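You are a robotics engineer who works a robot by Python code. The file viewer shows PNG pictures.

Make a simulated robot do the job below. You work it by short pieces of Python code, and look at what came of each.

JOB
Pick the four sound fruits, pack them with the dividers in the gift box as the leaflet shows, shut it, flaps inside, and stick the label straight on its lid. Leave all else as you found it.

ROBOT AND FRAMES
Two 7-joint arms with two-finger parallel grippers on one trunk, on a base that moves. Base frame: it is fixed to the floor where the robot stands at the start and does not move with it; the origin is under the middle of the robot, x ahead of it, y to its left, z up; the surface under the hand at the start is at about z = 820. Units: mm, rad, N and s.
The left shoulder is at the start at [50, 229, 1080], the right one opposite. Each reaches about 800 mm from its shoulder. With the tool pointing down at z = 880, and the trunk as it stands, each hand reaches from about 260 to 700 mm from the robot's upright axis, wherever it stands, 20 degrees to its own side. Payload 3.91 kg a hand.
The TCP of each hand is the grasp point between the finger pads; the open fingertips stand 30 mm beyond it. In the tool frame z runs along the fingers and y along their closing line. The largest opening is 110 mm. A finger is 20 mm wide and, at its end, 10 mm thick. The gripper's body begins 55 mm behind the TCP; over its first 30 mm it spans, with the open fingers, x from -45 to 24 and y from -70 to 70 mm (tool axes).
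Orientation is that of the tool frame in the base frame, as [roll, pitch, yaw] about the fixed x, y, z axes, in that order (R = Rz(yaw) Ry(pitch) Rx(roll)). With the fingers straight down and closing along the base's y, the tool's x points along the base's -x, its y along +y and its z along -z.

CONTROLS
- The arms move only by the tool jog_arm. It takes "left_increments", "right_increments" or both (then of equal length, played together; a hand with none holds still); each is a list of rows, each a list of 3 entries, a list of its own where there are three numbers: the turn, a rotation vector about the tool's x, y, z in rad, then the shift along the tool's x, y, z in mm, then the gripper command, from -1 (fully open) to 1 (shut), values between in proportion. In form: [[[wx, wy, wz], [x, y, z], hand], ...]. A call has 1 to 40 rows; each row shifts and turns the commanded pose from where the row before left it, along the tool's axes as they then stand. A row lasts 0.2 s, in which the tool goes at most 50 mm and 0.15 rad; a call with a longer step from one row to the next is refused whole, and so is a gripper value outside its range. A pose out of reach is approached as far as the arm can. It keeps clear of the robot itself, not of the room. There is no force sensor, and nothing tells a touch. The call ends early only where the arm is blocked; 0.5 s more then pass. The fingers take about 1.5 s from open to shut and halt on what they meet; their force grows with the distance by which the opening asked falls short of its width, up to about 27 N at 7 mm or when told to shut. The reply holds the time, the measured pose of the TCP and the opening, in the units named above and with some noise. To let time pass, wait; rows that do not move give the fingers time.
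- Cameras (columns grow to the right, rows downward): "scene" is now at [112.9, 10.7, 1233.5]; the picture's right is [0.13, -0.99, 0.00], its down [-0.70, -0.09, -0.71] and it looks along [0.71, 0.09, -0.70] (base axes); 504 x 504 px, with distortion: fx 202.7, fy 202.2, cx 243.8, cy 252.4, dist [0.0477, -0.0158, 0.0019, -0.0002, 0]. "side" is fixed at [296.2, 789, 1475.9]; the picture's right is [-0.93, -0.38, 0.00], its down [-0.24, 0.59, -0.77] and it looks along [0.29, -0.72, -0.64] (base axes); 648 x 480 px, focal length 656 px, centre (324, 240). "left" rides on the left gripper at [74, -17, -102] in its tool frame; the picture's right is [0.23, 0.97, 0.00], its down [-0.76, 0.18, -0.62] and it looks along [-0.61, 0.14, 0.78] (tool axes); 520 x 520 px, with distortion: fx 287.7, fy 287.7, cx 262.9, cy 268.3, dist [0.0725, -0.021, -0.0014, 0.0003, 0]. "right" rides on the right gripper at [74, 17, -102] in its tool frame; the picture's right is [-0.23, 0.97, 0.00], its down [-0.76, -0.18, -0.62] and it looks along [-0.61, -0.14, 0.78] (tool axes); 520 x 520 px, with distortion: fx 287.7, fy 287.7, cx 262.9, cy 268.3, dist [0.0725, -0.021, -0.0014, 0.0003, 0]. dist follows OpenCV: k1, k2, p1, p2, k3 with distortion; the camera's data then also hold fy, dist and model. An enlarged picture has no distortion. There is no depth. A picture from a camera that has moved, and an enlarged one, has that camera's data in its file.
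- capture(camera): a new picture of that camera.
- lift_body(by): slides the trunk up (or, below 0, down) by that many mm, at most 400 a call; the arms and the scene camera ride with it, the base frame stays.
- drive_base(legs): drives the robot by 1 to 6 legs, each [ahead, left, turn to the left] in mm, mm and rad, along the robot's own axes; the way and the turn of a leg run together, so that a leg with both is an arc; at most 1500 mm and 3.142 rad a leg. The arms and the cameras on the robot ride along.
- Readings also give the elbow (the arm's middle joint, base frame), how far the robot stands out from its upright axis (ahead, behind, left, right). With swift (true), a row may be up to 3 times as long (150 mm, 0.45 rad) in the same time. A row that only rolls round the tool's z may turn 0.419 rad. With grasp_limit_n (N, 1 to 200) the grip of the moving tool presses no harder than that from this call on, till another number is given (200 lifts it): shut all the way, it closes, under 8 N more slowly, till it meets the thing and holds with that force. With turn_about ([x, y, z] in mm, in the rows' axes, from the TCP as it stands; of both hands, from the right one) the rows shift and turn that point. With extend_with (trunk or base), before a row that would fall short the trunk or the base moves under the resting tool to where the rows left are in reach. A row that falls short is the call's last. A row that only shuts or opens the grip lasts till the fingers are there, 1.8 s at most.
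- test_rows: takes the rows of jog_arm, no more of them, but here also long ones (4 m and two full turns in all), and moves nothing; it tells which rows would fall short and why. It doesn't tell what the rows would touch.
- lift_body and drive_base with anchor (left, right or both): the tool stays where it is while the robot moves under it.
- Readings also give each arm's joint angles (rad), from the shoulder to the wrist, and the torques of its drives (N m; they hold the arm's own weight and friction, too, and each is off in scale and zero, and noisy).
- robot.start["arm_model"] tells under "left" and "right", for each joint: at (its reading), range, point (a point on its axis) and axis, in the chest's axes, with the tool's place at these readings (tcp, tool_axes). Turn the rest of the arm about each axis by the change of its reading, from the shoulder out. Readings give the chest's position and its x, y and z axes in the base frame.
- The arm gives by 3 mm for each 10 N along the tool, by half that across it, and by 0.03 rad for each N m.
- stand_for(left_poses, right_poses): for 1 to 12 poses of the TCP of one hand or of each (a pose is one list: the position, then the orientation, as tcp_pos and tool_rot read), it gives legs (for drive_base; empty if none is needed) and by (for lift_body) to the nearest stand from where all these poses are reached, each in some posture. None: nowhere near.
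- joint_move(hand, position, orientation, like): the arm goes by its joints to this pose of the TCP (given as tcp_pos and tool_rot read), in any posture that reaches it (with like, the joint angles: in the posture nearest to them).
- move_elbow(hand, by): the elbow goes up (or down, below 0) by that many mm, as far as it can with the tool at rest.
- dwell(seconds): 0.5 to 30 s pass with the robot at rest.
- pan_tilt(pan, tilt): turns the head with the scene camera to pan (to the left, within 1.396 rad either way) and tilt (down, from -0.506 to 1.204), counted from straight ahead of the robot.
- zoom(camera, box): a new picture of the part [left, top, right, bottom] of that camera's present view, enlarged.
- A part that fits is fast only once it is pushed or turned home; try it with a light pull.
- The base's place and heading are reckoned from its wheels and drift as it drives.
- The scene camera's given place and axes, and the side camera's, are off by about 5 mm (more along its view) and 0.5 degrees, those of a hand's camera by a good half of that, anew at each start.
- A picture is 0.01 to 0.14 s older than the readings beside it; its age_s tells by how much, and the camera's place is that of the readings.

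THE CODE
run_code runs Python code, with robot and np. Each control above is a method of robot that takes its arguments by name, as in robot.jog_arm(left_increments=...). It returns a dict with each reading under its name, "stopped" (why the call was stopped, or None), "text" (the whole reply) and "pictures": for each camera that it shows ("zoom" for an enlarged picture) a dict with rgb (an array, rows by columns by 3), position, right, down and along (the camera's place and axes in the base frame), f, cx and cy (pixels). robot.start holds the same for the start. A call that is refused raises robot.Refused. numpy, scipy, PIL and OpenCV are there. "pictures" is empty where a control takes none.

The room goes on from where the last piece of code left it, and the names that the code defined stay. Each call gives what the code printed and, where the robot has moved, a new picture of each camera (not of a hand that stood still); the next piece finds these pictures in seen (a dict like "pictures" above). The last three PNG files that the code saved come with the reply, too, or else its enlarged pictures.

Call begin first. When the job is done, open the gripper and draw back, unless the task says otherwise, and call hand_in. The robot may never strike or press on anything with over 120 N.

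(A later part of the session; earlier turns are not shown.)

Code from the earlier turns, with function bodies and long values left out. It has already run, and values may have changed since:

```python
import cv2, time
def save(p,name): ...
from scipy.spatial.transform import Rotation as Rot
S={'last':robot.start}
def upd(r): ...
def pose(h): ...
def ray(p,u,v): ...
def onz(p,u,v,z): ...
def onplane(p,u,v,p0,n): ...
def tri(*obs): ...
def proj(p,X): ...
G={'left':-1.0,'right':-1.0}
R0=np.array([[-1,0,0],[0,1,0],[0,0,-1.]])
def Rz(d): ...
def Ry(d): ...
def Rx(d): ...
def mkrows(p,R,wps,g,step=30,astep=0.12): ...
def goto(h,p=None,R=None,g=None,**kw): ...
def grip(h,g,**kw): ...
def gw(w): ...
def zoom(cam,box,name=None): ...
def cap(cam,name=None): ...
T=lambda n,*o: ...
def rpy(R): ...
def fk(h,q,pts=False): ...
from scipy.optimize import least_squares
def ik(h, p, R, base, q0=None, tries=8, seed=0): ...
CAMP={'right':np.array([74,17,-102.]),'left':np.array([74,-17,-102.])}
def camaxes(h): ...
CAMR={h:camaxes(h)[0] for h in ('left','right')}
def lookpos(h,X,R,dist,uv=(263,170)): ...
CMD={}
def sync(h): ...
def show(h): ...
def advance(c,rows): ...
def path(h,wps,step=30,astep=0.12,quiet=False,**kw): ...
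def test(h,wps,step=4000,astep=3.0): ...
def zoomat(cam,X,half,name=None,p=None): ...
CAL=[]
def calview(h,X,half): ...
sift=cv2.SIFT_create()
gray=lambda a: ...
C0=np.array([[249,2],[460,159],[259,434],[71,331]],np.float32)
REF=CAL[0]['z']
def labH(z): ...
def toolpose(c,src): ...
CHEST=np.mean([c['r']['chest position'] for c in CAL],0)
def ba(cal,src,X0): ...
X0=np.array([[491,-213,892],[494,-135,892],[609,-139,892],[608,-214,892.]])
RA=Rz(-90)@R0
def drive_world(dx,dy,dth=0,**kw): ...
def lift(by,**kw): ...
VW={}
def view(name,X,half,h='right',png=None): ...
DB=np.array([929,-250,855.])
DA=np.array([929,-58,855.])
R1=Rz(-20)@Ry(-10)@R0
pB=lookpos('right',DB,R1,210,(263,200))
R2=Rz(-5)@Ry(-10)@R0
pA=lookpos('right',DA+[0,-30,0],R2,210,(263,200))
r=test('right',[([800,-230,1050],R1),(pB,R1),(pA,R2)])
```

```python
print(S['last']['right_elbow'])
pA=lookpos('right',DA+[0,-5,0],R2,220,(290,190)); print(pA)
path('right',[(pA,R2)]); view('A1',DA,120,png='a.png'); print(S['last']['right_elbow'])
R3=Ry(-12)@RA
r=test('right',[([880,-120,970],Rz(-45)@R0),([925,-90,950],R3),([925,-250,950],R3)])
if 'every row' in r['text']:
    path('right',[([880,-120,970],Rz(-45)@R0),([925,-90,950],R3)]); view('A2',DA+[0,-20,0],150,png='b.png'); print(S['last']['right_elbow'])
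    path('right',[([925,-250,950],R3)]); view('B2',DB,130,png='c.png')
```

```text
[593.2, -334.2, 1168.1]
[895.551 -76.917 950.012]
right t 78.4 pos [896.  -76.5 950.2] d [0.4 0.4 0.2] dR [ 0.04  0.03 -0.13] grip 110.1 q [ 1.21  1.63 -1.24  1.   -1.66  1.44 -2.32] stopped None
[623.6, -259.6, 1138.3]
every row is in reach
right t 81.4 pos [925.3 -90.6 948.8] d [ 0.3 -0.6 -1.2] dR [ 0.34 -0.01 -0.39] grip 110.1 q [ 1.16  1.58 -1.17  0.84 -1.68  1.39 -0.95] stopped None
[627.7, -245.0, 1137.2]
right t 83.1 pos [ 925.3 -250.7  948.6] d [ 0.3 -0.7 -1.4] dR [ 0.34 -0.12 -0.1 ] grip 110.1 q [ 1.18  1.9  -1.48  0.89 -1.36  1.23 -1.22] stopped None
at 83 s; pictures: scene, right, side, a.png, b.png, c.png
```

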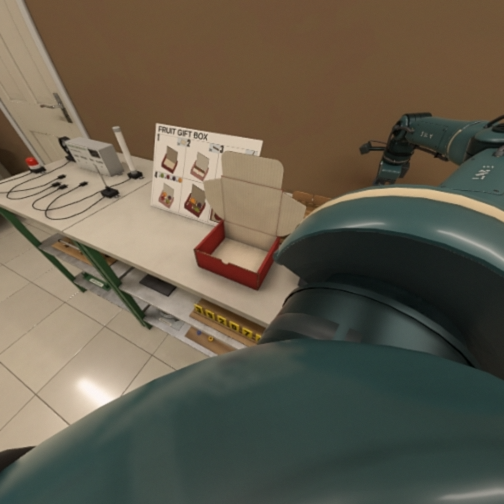

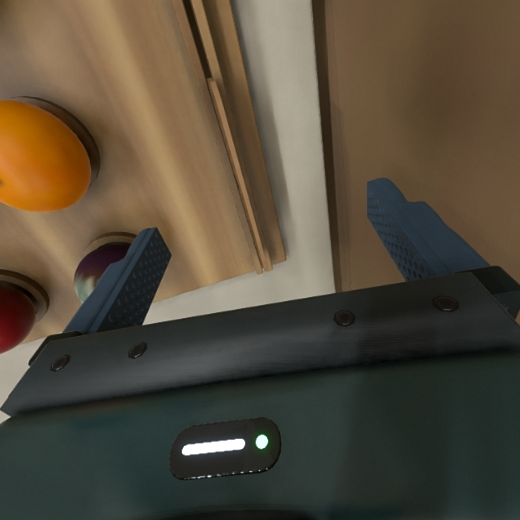

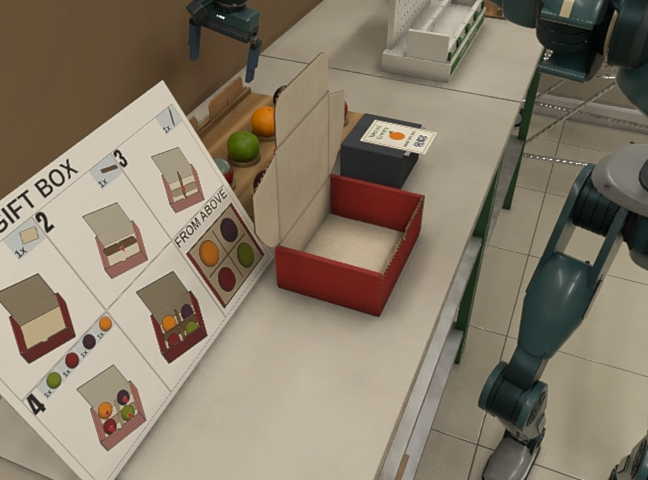

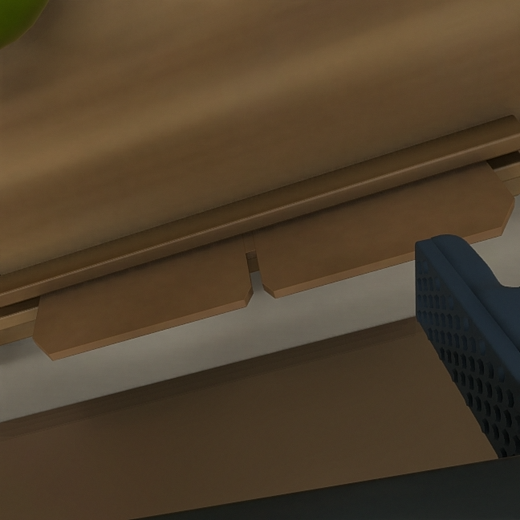

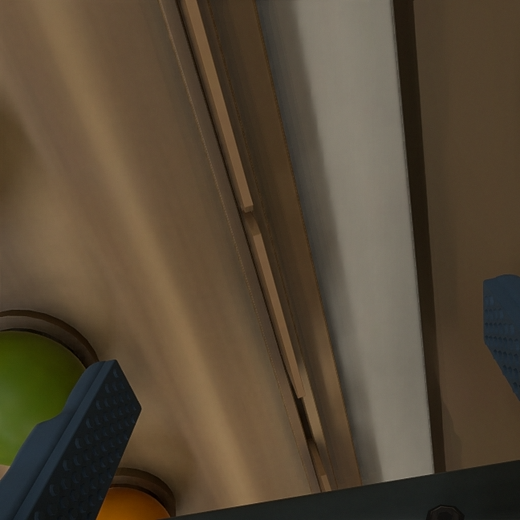

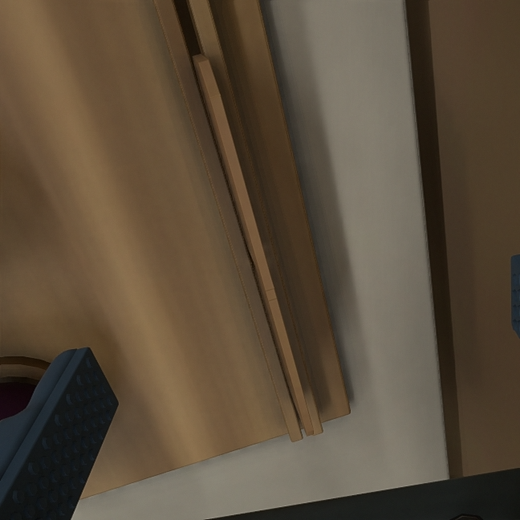

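```python
grip('right',gw(30))
B1,B2,A1,A2=[VW[k]['z'] for k in ('B1','B2','A1','A2')]
def crop(p,u,v,h=40,s=6):
    im=p['rgb'] if isinstance(p,dict) else p
    M=np.array([[s,0,-(u-h)*s],[0,s,-(v-h)*s]],float)
    c=cv2.warpAffine(im,M,(2*h*s,2*h*s),flags=cv2.INTER_CUBIC)
    lo,hi=np.percentile(c,0.5),np.percentile(c,99.8); c=np.clip((c-lo)*235./max(hi-lo,1)+10,0,255).astype(np.uint8)
    for k in range(int(np.ceil((u-h)/10))*10,u+h,10):
        x=int((k-u+h)*s); cv2.line(c,(x,0),(x,8),(255,255,0),1); cv2.putText(c,str(k),(x-10,20),0,.35,(255,255,0),1)
    for k in range(int(np.ceil((v-h)/10))*10,v+h,10):
        y=int((k-v+h)*s); cv2.line(c,(0,y),(8,y),(255,255,0),1); cv2.putText(c,str(k),(10,y+4),0,.35,(255,255,0),1)
    return c
def rect(p,o,eu,ev,ur,vr,s=4,grid=10):
    # picture warped onto the plane o+u*eu+v*ev ; u to the right, v up
    us=np.arange(ur[0],ur[1],1./s); vs=np.arange(vr[1],vr[0],-1./s); U,V=np.meshgrid(us,vs)
    X=np.array(o,float)+U[...,None]*np.array(eu,float)+V[...,None]*np.array(ev,float)
    d=X-np.array(p['position']); zc=d@p['along']; x=d@p['right']/zc; y=d@p['down']/zc
    if p.get('dist') is not None:
        k1,k2,p1,p2,k3=p['dist']; r2=x*x+y*y; k=1+k1*r2+k2*r2*r2
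        x,y=x*k+2*p1*x*y+p2*(r2+2*x*x), y*k+p1*(r2+2*y*y)+2*p2*x*y
    c=cv2.remap(p['rgb'],(x*p['f']+p['cx']).astype(np.float32),(y*p.get('fy',p['f'])+p['cy']).astype(np.float32),cv2.INTER_CUBIC)
    m=c.sum(2)>0
    if m.any():
        hi=np.percentile(c[m],99.7); c=np.clip(c*(240./max(hi,1)),0,255).astype(np.uint8)
    for k in range(int(np.ceil(ur[0]/grid))*grid,int(ur[1]),grid):
        x=int(round((k-ur[0])*s)); cv2.line(c,(x,0),(x,8),(255,255,0),1)
        if (k//grid)%2==0: cv2.putText(c,str(k),(x-12,20),0,.38,(255,255,0),1)
        for j in range(int(np.ceil(vr[0]/grid))*grid,int(vr[1]),grid):
            y=int(round((vr[1]-j)*s)); cv2.circle(c,(x,y),1,(0,255,255),-1)
    for k in range(int(np.ceil(vr[0]/grid))*grid,int(vr[1]),grid):
        y=int(round((vr[1]-k)*s)); cv2.line(c,(0,y),(8,y),(255,255,0),1)
        if (k//grid)%2==0: cv2.putText(c,str(k),(10,y+4),0,.38,(255,255,0),1)
    return c
T('A right top',(A1,49,353),(A2,294,399))
T('A notch L',(A1,273,291),(A2,243,207))
T('B left top',(B1,434,206),(B2,197,63))
T('B mid top',(B1,243,309),(B2,267,295))
T('rail end',(B1,27,346),(B2,292,441))
save(np.vstack([rect(A1,[926,0,0],[0,-1,0],[0,0,1],(-40,160),(820,900),5),rect(B1,[926,0,0],[0,-1,0],[0,0,1],(150,350),(820,900),5)]),'a.png')
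save(np.hstack([rect(A2,[0,0,877],[0,-1,0],[1,0,0],(0,160),(900,960),5)]),'b.png')
save(np.hstack([rect(B2,[0,0,877],[0,-1,0],[1,0,0],(170,330),(900,960),5)]),'c.png')
```

```text
right t 84.4 pos [ 925.2 -250.7  948.6] d [ 0.2 -0.7 -1.4] dR [ 0.34 -0.12 -0.1 ] grip 29.4 q [ 1.18  1.9  -1.48  0.89 -1.36  1.23 -1.22] stopped None
A right top [ 925.197 -131.428  879.679] [0.163 0.163]
A notch L [927.415 -56.306 877.705] [0.387 0.387]
B left top [ 927.004 -195.151  878.306] [4.871 4.871]
B mid top [ 927.211 -255.557  878.063] [0.502 0.502]
rail end [ 920.642 -341.027  844.142] [0.559 0.559]
at 84 s; pictures: scene, right, side, a.png, b.png, c.png
```

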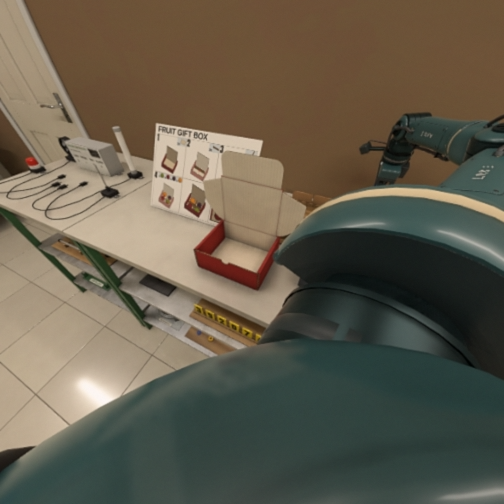

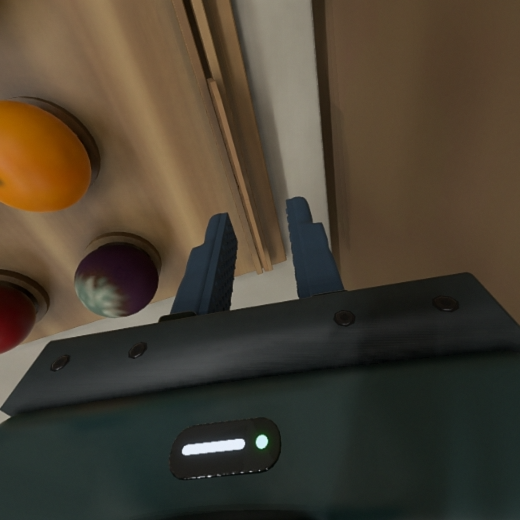

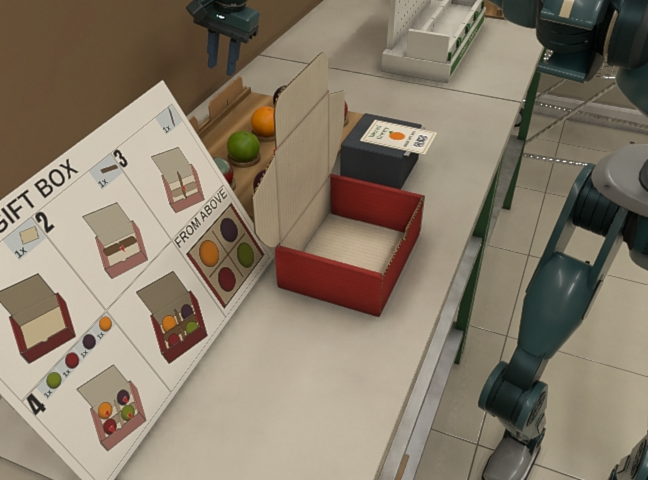

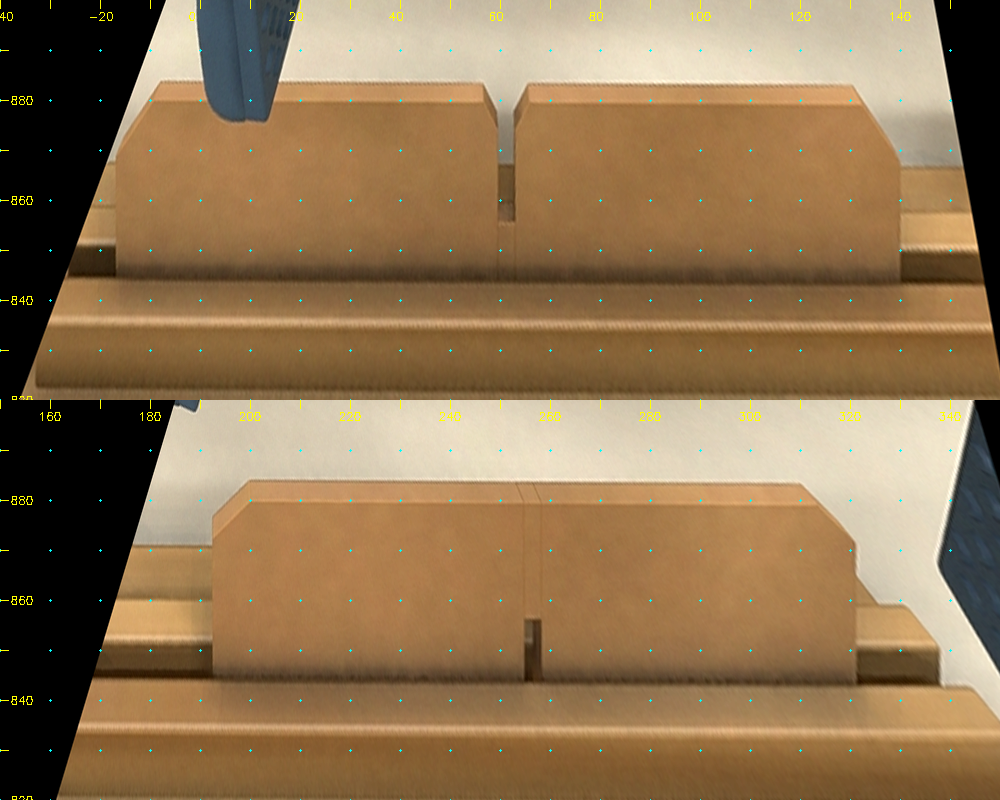

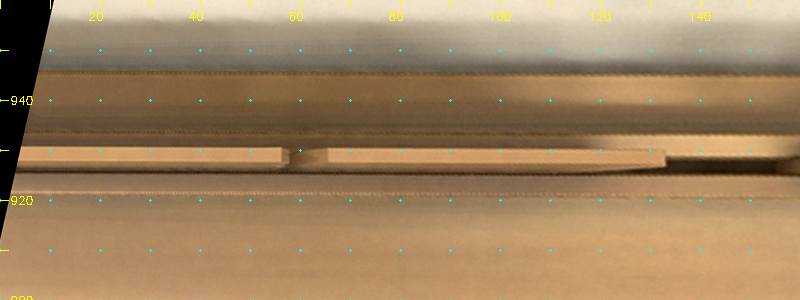

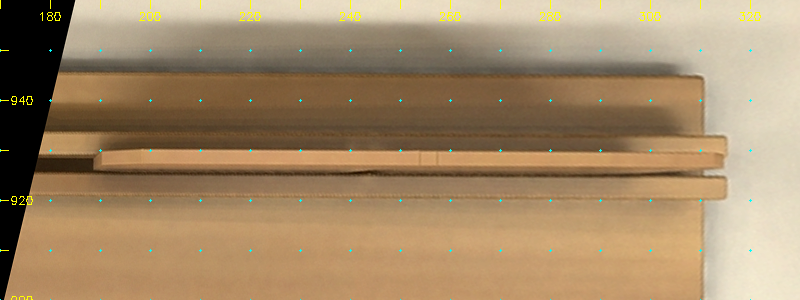

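```python
for y in (-105,-256.5):
  for tilt in (0,2,3,4,5,6):
    R=Ry(-tilt)@RA
    rows,_=mkrows(*CMD['right'],[([925,y,950],R3),([928.5,y,915],R),([928.5,y,883],R)],G['right'],4000,3)
    print(y,tilt,robot.test_rows(right_increments=rows)['text'][:150])
```

```text
-105 0 right hand would fall short: row 2, 3 (row 2: the arm is stretched; short by 4.0 mm and 0.017 rad; no clear posture reaches the last pose from here; i
-105 2 every row is in reach
-105 3 every row is in reach
-105 4 every row is in reach
-105 5 every row is in reach
-105 6 every row is in reach
-256.5 0 right hand would fall short: row 3 (row 3: the arm is stretched; short by 11.0 mm and 0.0 rad; the last pose is in reach with the trunk moved by -50.0
-256.5 2 every row is in reach
-256.5 3 every row is in reach
-256.5 4 every row is in reach
-256.5 5 every row is in reach
-256.5 6 every row is in reach
at 84 s; pictures: scene, side
```

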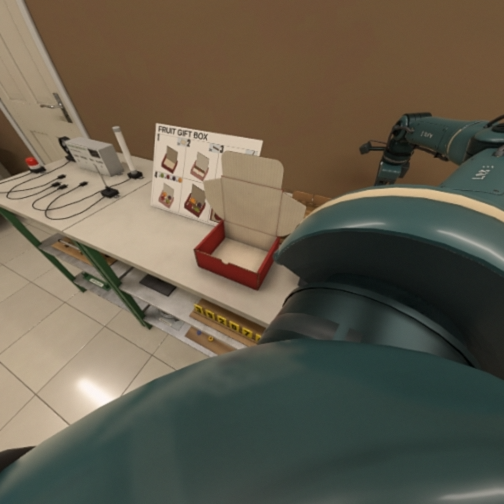

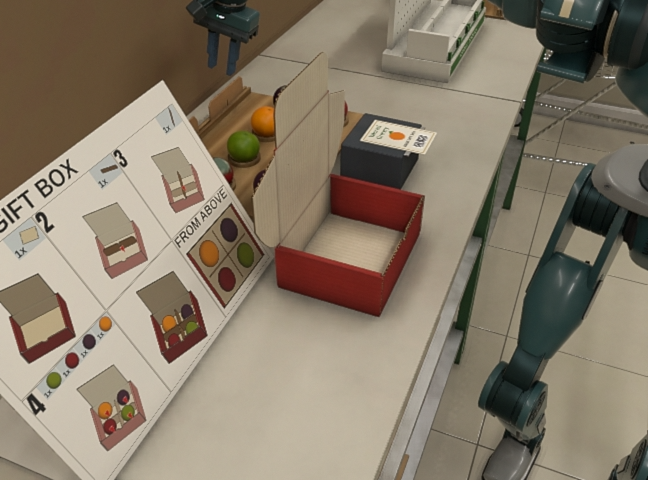

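```python
def seg_d(a,b,X):
    ab=b-a; t=np.clip(((X-a)@ab)/(ab@ab),0,1); return np.linalg.norm(X-(a+t[:,None]*ab),axis=1).min()
LIDP=np.array([[617,y,z] for y in np.linspace(-12,162,12) for z in np.linspace(893,1105,15)]+[[617,y,z] for y in (-78,-45,195,228) for z in (940,980,1012)])
def armclear(h='right'):
    r=S['last']; p,R,P_,A_=fk(h,r[h+'_joint angles'],True); Rb=Rz(np.degrees(r['robot x, y, heading'][2])); W=P_@Rb.T+r['chest position']
    print('elbow',W[3].round(),'wrist',W[5].round(),'lid dist: upper %.0f fore %.0f'%(seg_d(W[1],W[3],LIDP),seg_d(W[3],W[5],LIDP)))
path('right',[([850,-250,1020],RA),([700,-240,1050],Rz(-45)@R0)])
lift(110)
r=test('right',[([560,-150,1170],R0),([510,76,1150],R0),([510,76,1010],R0)])
if 'every row' in r['text']:
    path('right',[([560,-150,1170],R0),([510,76,1150],R0)]); armclear()
    BOX=np.array([541,76,860.]); view('X1',BOX,120,png='a.png')
```

```text
right t 87.1 pos [ 701.1 -242.5 1049.9] d [ 1.1 -2.5 -0.1] dR [ 0.15 -0.06  0.16] grip 29.4 q [ 1.23  2.45 -1.21  1.86 -1.28  1.62 -1.55] stopped None
chest [85.4, -193.5, 1244.5] None
every row is in reach
right t 92.5 pos [ 509.6   74.9 1149.1] d [-0.4 -1.1 -0.9] dR [0.03 0.06 0.09] grip 29.4 q [ 1.09  1.31 -0.7   2.09 -1.47  1.98 -1.04] stopped None
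elbow [ 629. -175. 1217.] wrist [ 509.   73. 1338.] lid dist: upper 198 fore 174
at 92 s; pictures: scene, right, left, side, a.png
```

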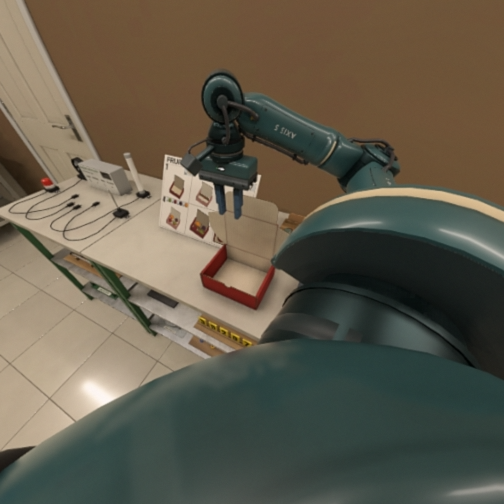

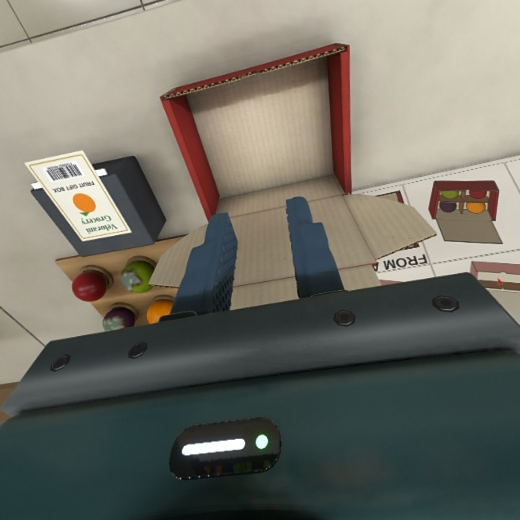

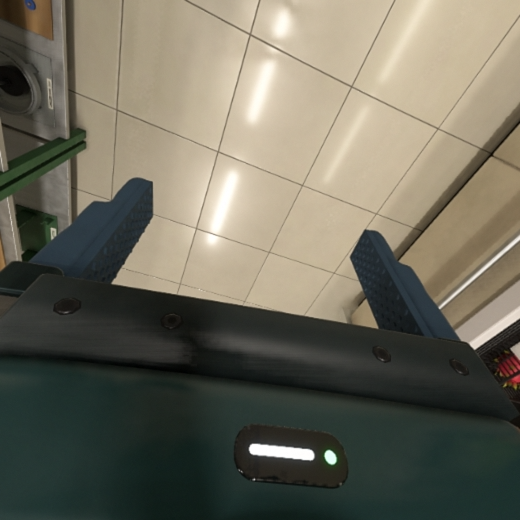

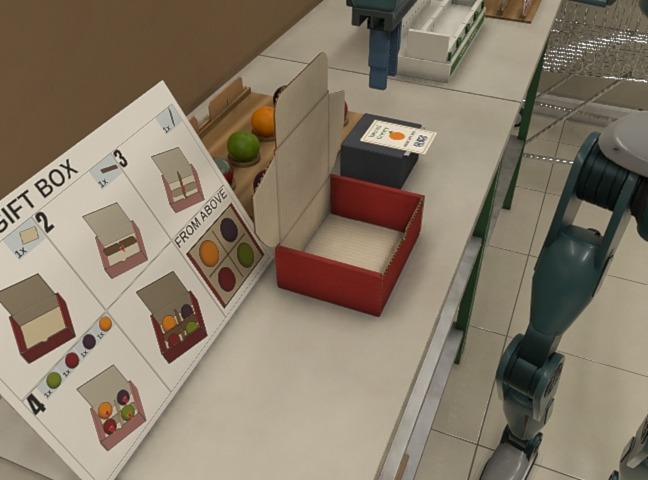

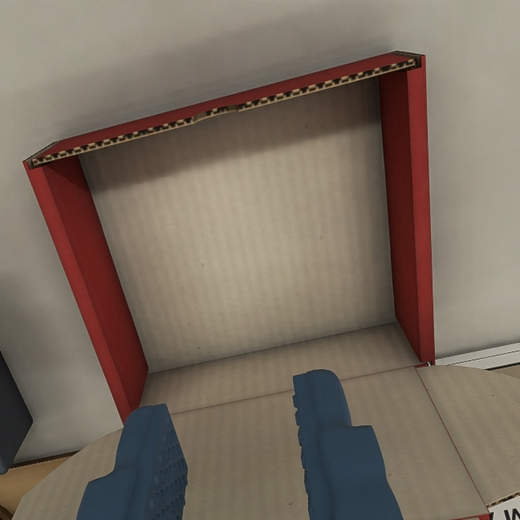

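```python
path('right',[([525,76,1040],R0,-1)]); armclear(); upd(robot.dwell(seconds=0.8)); view('X2',BOX,170,png='a.png')
path('right',[([525,76,1070],Rz(-90)@R0)]); armclear(); view('X3',BOX,150,png='b.png')
R4=Rz(70)@Ry(-12)@R0
r=test('right',[([500,76,1070],R0),([505,70,1050],R4)])
if 'every row' in r['text']:
    path('right',[([500,76,1070],R0),([505,70,1050],R4)]); armclear(); view('X4',BOX,150,png='c.png')
```

```text
right t 93.7 pos [ 523.5   76.4 1039.3] d [-1.5  0.4 -0.7] dR [-0.21  0.06  0.03] grip 109.9 q [ 0.82  1.4  -0.82  2.1  -1.66  1.64 -1.14] stopped None
elbow [ 629. -206. 1211.] wrist [ 523.   75. 1228.] lid dist: upper 221 fore 130
right t 97.6 pos [ 523.7   75.3 1068.7] d [-1.3 -0.7 -1.3] dR [-0.17  0.03 -0.05] grip 109.9 q [ 0.85  1.4  -0.74  2.1  -1.61  1.73  0.43] stopped None
elbow [ 629. -204. 1213.] wrist [ 524.   74. 1259.] lid dist: upper 221 fore 146
every row is in reach
right t 103.1 pos [ 502.4   68.  1048.2] d [-2.6 -2.  -1.8] dR [ 0.16 -0.15  0.32] grip 109.9 q [ 0.74  1.55 -0.8   2.32 -1.79  1.41 -2.24] stopped None
elbow [ 628. -238. 1243.] wrist [ 491.   30. 1234.] lid dist: upper 262 fore 161
at 103 s; pictures: scene, right, side, a.png, b.png, c.png
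```

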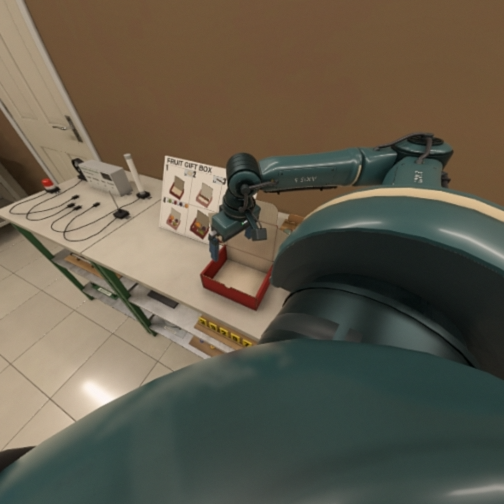

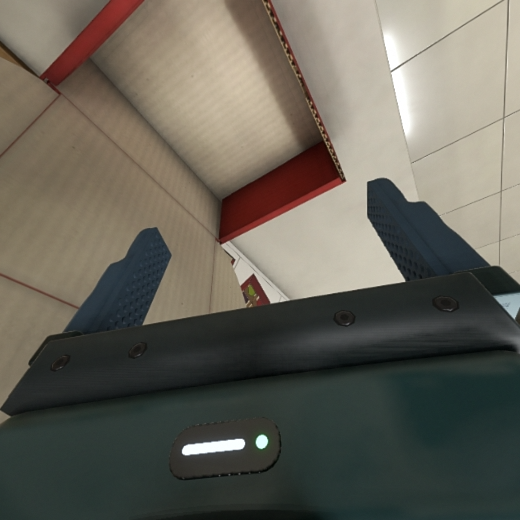

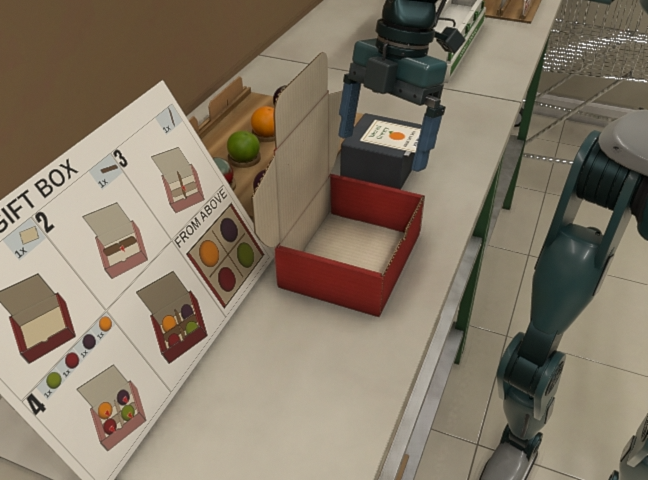

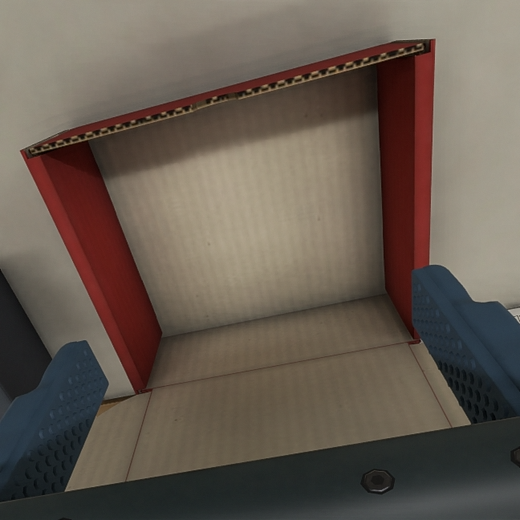

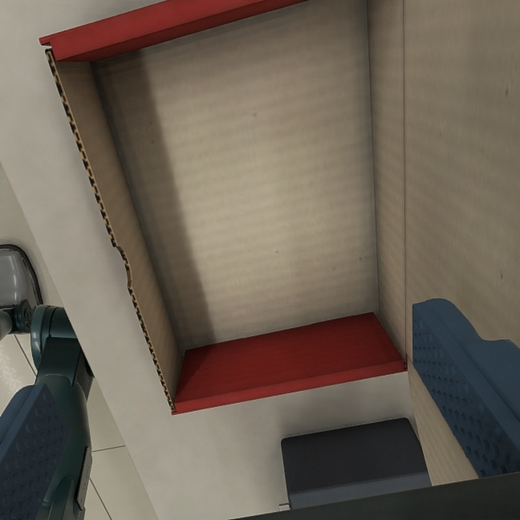

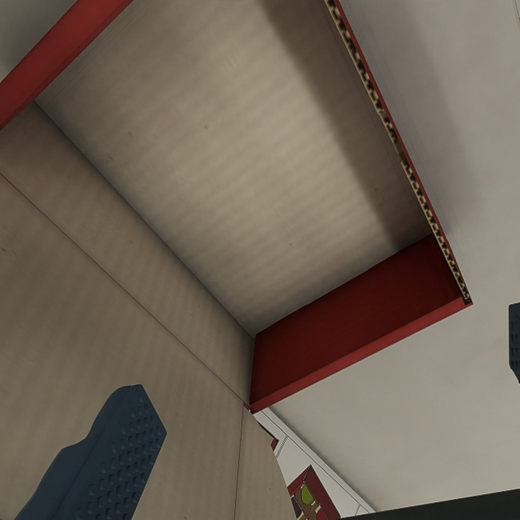

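```python
def fuse(c):
    a=toolpose(c,'read'); b=toolpose(c,'pic')
    return (a[0]+b[0])/2, Rot.from_matrix([a[1],b[1]]).mean().as_matrix()
def BA(views,obs,h='right',he0=None,sp=0.7,sr=0.08,spx=0.8,prior=(0.3,3.0),tpf=fuse):
    names=sorted({o[1] for o in obs}); vn=sorted({o[0] for o in obs}); tp={k:tpf(views[k]) for k in vn}
    X0=[]
    for n in names:
        X0.append(tri(*[(views[o[0]]['z'],o[2],o[3]) for o in obs if o[1]==n])[0])
    nv=len(vn); he0=np.zeros(6) if he0 is None else he0
    def f(x):
        he=x[:6]; dv=x[6:6+6*nv].reshape(nv,6); X=x[6+6*nv:].reshape(-1,3); cams={}
        for i,k in enumerate(vn):
            p,R=tp[k]; R=R@Rot.from_rotvec(np.radians(dv[i,:3])).as_matrix(); p=p+dv[i,3:]
            cams[k]=(p+R@(CAMP[h]+he[3:]),R@Rot.from_rotvec(np.radians(he[:3])).as_matrix()@CAMR[h])
        out=[]
        for k,n,u,v in obs:
            pc,Rc=cams[k]; z=views[k]['z']; d=(X[names.index(n)]-pc)@Rc
            out+= [(d[0]/d[2]*z['f']+z['cx']-u)/spx,(d[1]/d[2]*z['f']+z['cy']-v)/spx]
        return np.r_[out,(dv[:,:3]/sr).ravel(),(dv[:,3:]/sp).ravel(),(he[:3]-he0[:3])/prior[0],(he[3:]-he0[3:])/prior[1]]
    s=least_squares(f,np.r_[he0,np.zeros(6*nv),np.ravel(X0)],loss='soft_l1',f_scale=2)
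    cov=np.linalg.inv(s.jac.T@s.jac); no=2*len(obs)
    print('px rms',np.sqrt(np.mean(s.fun[:no]**2))*spx,'pose rms',np.sqrt(np.mean(s.fun[no:-6]**2)),'he',s.x[:6],'sd',np.sqrt(np.diag(cov))[:6])
    return s.x[:6],dict(zip(names,s.x[6+6*nv:].reshape(-1,3)))
for i,c in enumerate(CAL): VW['L%d'%i]=c
OBS=[('L%d'%i,'lab%d'%j,*c['uv'][j]) for i,c in enumerate(CAL) for j in range(4)]
def add(n,**kw):
    for k,uv in kw.items(): OBS.append((k,n,*uv))
add('FLo',X1=(426,55),X2=(435,39),X3=(39,39),X4=(473,304))
add('FRo',X1=(23,161),X2=(21,151),X3=(172,415))
add('BLf',X1=(395,321),X2=(385,293),X4=(255,335))
add('BRf',X1=(148,372),X2=(162,337),X3=(373,312),X4=(35,100))
add('s1',X1=(201,265),X2=(209,243),X3=(276,252),X4=(206,127))
add('s2',X1=(321,237),X2=(319,218),X3=(254,116),X4=(290,243))
add('BLo',X1=(435,364),X4=(252,413))
add('Art',A1=(49,353),A2=(294,399)); add('Anl',A1=(273,291),A2=(243,207)); add('rail',B1=(27,346),B2=(292,441))
he,PT=BA(VW,OBS)
for k,v in PT.items(): print(k,v)
```

```text
px rms 0.3903523187566664 pose rms 0.31849516443284304 he [-0.201  0.135 -0.24   1.557  0.88  -5.096] sd [0.137 0.145 0.28  0.976 0.835 2.322]
Anl [928.848 -55.136 877.765]
Art [ 926.862 -132.21   879.616]
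BLf [613.94  161.086 822.506]
BLo [618.897 172.135 890.875]
BRf [610.296 -17.151 827.122]
FLo [462.648 173.145 893.314]
FRo [461.079 -26.224 894.201]
lab0 [ 490.502 -214.154  894.715]
lab1 [ 491.369 -138.739  894.661]
lab2 [ 605.188 -139.644  894.913]
lab3 [ 604.526 -215.528  894.83 ]
rail [ 922.199 -343.926  841.412]
s1 [548.411  39.509 821.712]
s2 [549.143 118.695 820.193]
at 103 s; pictures: none, as the robot has not moved
```

```python
HE={'right':he.copy(),'left':np.zeros(6)}
def fixv(c,key='z'):
    h=c['h']; p,R=fuse(c); he=HE[h]; Rc=R@Rot.from_rotvec(np.radians(he[:3])).as_matrix()@CAMR[h]
    z=dict(c[key]); z.update(position=p+R@(CAMP[h]+he[3:]),right=Rc[:,0],down=Rc[:,1],along=Rc[:,2]); return z
F=lambda k,key='z': fixv(VW[k],key)
def plan(p,z,xr,yr,s=4,grid=10): return rect(p,[0,0,z],[0,-1,0],[1,0,0],(-yr[1],-yr[0]),xr,s,grid)
save(np.vstack([plan(F('X2'),893,(445,640),(-45,195),4)]),'a.png')
save(np.vstack([plan(F('X3','full'),893,(445,640),(-45,195),4)]),'b.png')
save(np.vstack([plan(F('A2'),879,(905,955),(-170,0),5),plan(F('B2'),879,(905,955),(-340,-170),5)]),'c.png')
```

```text
at 103 s; pictures: a.png, b.png, c.png
```

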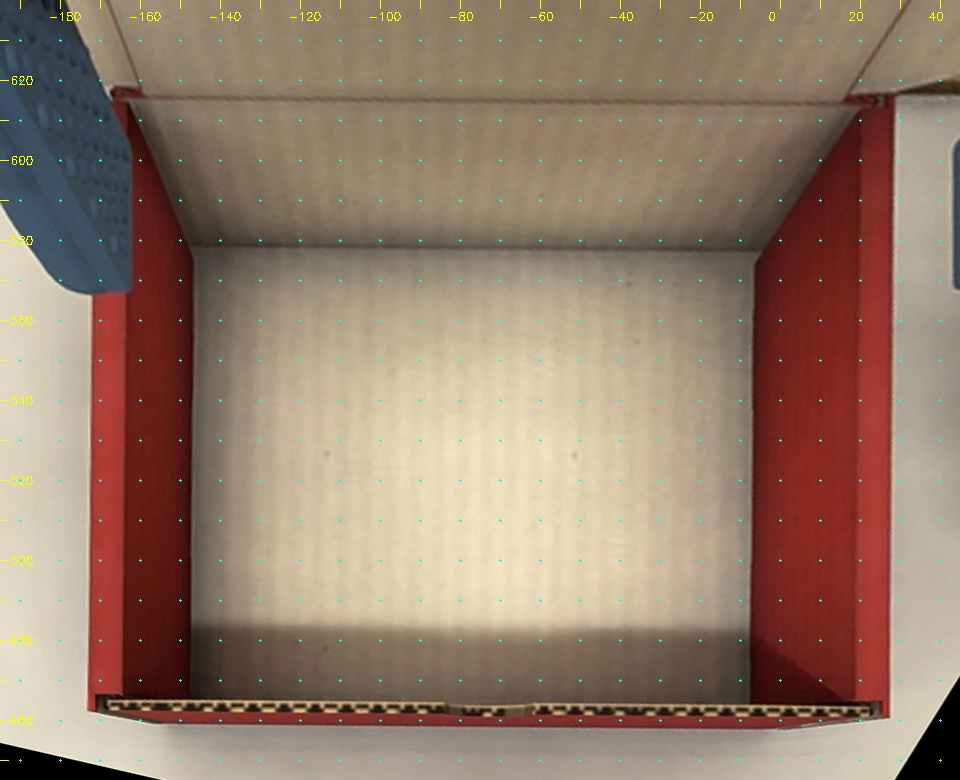

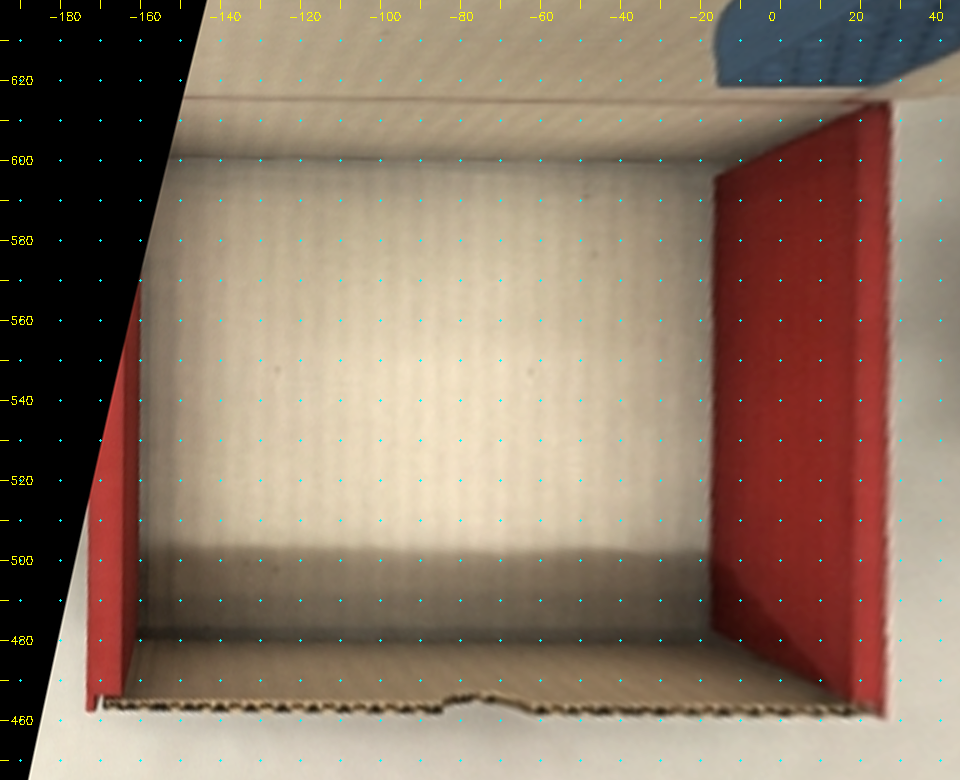

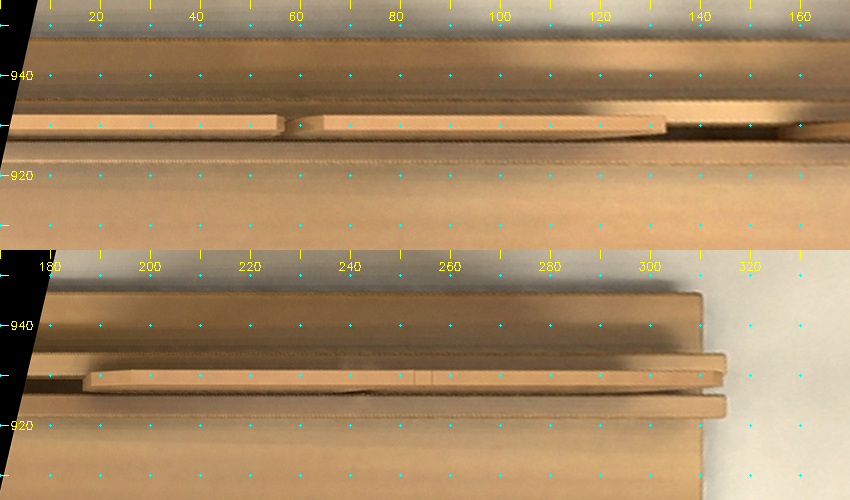

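```python
r=path('right',[([510,60,1160],R0,gw(24)),([620,-200,1160],Rz(-45)@R0),([800,-220,1150],RA)])
lift(-128)
RG=Ry(-3)@Rz(-90.4)@R0
r=test('right',[([880,-130,980],Ry(-8)@RA),([928.5,-100,925],RG),([930.3,-100,883],RG)])
if 'every row' in r['text']:
    path('right',[([880,-130,980],Ry(-8)@RA)]); armclear()
    path('right',[([928.5,-100,925],RG)],step=15); armclear()
    view('A3',[930,-85,879],80,png='a.png')
```

```text
right t 109.2 pos [ 798.9 -221.  1148.5] d [-1.1 -1.  -1.5] dR [ 0.23  0.32 -0.22] grip 24.2 q [ 1.08  2.18 -1.2   1.42 -1.28  1.57 -0.92] stopped None
chest [84.9, -192.5, 1124.2] None
every row is in reach
right t 112.8 pos [ 879.3 -131.7  980.1] d [-0.7 -1.7  0.1] dR [ 0.17  0.12 -0.1 ] grip 24.2 q [ 0.93  1.83 -1.05  1.12 -1.47  1.44 -0.88] stopped None
elbow [ 606. -305. 1170.] wrist [ 852. -133. 1167.] lid dist: upper 261 fore 239
right t 114.4 pos [ 926.3 -101.   924.9] d [-2.2 -1.  -0.1] dR [-0.02 -0.19  0.3 ] grip 24.2 q [ 1.1   1.4  -0.85  0.47 -1.86  1.57 -1.18] stopped None
elbow [ 629. -197. 1105.] wrist [ 915. -103. 1114.] lid dist: upper 151 fore 150
at 114 s; pictures: scene, right, left, side, a.png
```

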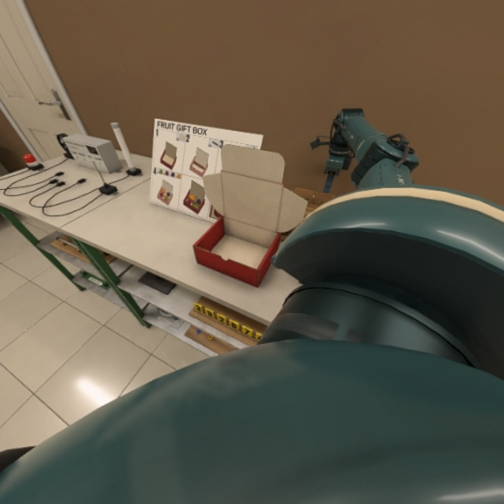

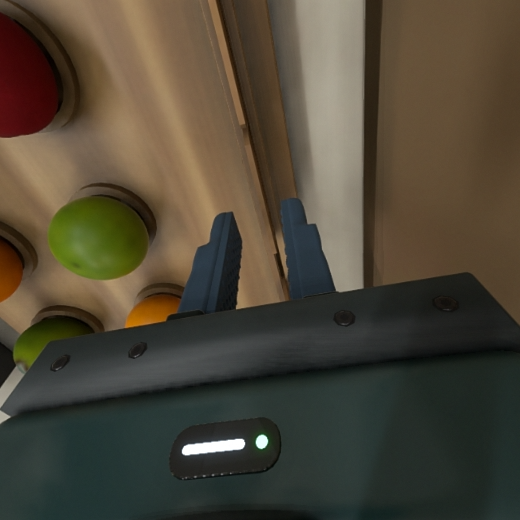

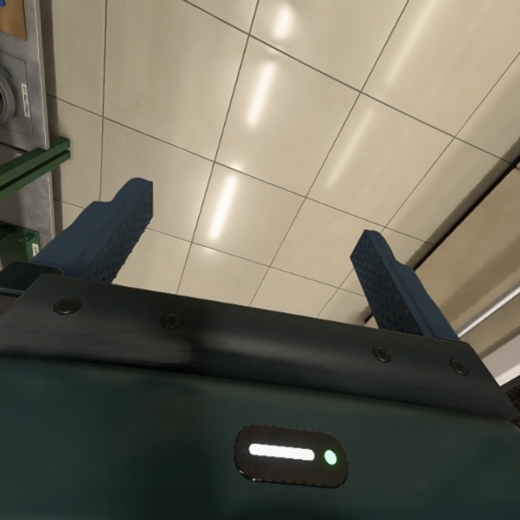

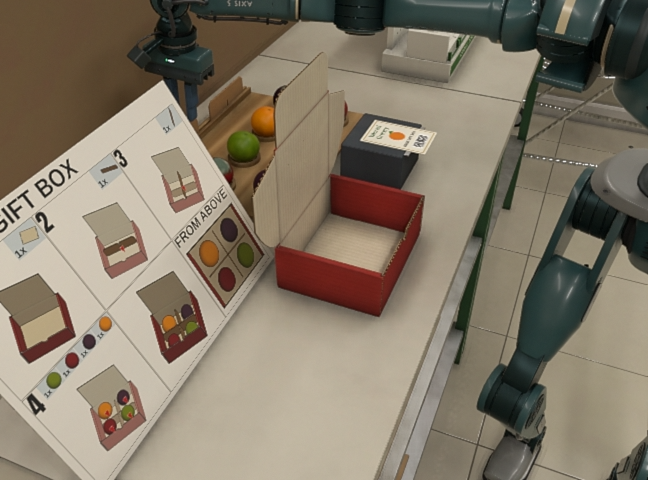

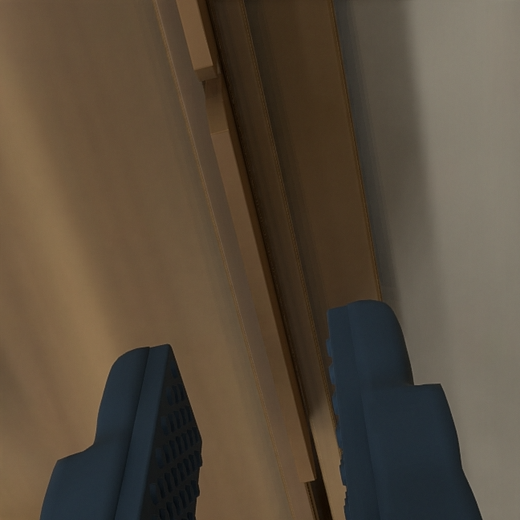

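```python
def toolcam(z,h='right'):
    he=HE[h]; Rc=Rot.from_rotvec(np.radians(he[:3])).as_matrix()@CAMR[h]; q=dict(z); q.update(position=CAMP[h]+he[3:],right=Rc[:,0],down=Rc[:,1],along=Rc[:,2]); return q
tz=toolcam(VW['A3']['z'])
print('tips on z=30',onz(tz,169,345,30),onz(tz,329,309,30))
tf=toolcam(VW['X2']['full']); print('open tips',onz(tf,157,228,30),onz(tf,368,182,30), onz(tf,171,257,30),onz(tf,367,212,30))
save(plan(F('A3'),879,(905,955),(-150,-30),7),'a.png')
path('right',[([931.5,-99,884],RG)],step=8); armclear()
view('A4',[930,-85,875],70,png='b.png')
save(rect(toolcam(VW['A4']['full']),[0,0,5],[0,1,0],[1,0,0],(-40,40),(-20,90),6),'c.png')
```

```text
tips on z=30 [ 10.066 -13.178  30.   ] [10.427 13.078 30.   ]
open tips [  9.533 -55.55   30.   ] [10.122 55.755 30.   ] [-10.182 -56.383  30.   ] [-6.216 55.362 30.   ]
right t 116.0 pos [ 930.2 -100.5  883. ] d [-1.3 -1.5 -1. ] dR [-0.14 -0.3   0.3 ] grip 24.2 q [ 1.08  1.31 -0.86  0.31 -1.85  1.47 -1.26] stopped None
elbow [ 627. -173. 1091.] wrist [ 919. -101. 1073.] lid dist: upper 124 fore 123
at 116 s; pictures: scene, right, side, a.png, b.png, c.png
```

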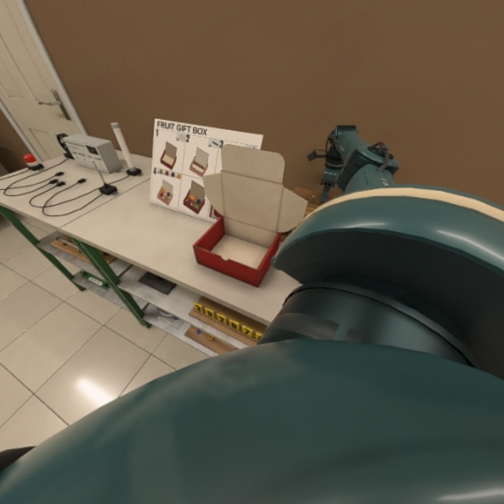

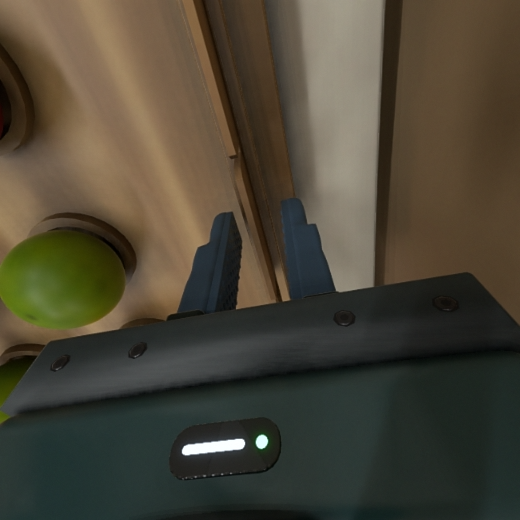

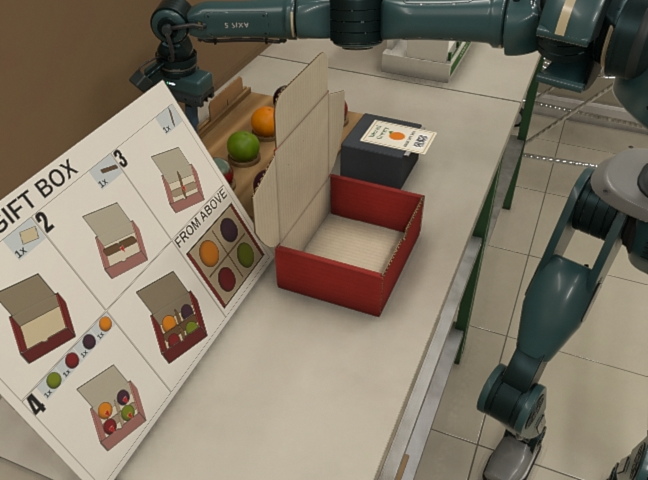

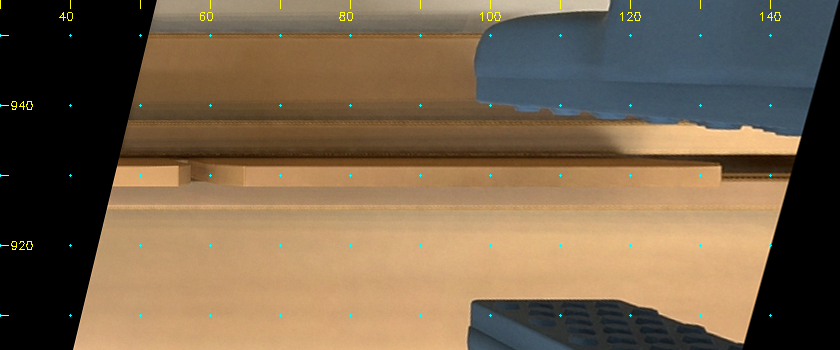

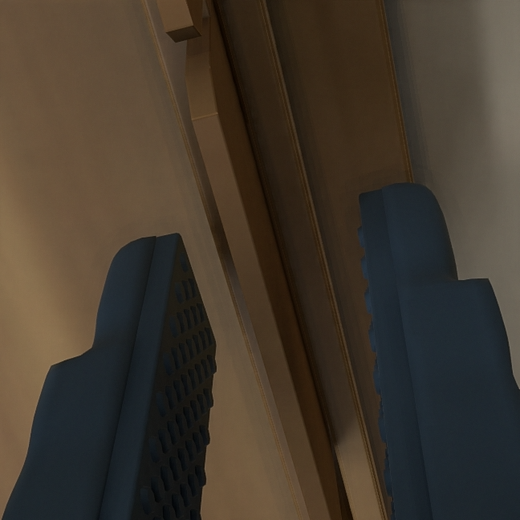

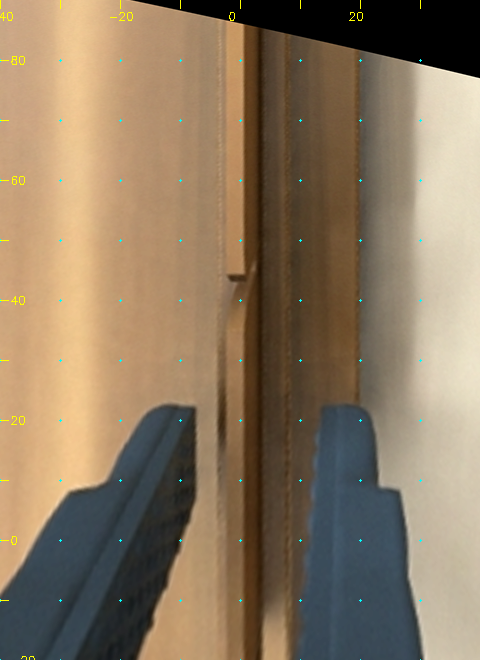

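```python
def rel(h,d,R=None,**kw): return path(h,[(CMD[h][0]+np.array(d,float),R)],**kw)
rel('right',[-2,0,0])
grip('right',1,grasp_limit_n=20)
view('A5',[930,-85,875],70,png='a.png')
rel('right',[-0.8,0,20],step=4)
rel('right',[-15,0,50],step=12)
view('A6',CMD['right'][0]+[0,40,-20],140,png='b.png')
```

```text
right t 116.6 pos [928.9 -98.9 883.6] d [-0.6  0.1 -0.4] dR [-0.02 -0.3   0.12] grip 24.2 q [ 1.02  1.34 -0.84  0.37 -1.8   1.47 -1.22] stopped None
right t 118.0 pos [928.4 -98.7 883.9] d [-1.1  0.3 -0.1] dR [-0.13  0.1   0.18] grip 2.0 q [ 1.04  1.33 -0.85  0.35 -1.83  1.48 -1.24] stopped None
right t 119.7 pos [926.6 -98.1 904.3] d [-2.1  0.9  0.3] dR [-0.02 -0.19  0.3 ] grip 2.0 q [ 1.04  1.38 -0.84  0.44 -1.82  1.52 -1.19] stopped None
right t 121.2 pos [912.3 -99.9 952.7] d [-1.4 -0.9 -1.3] dR [-0.02 -0.19  0.3 ] grip 2.0 q [ 1.03  1.5  -0.82  0.67 -1.78  1.62 -1.08] stopped None
at 121 s; pictures: scene, right, side, a.png, b.png
```

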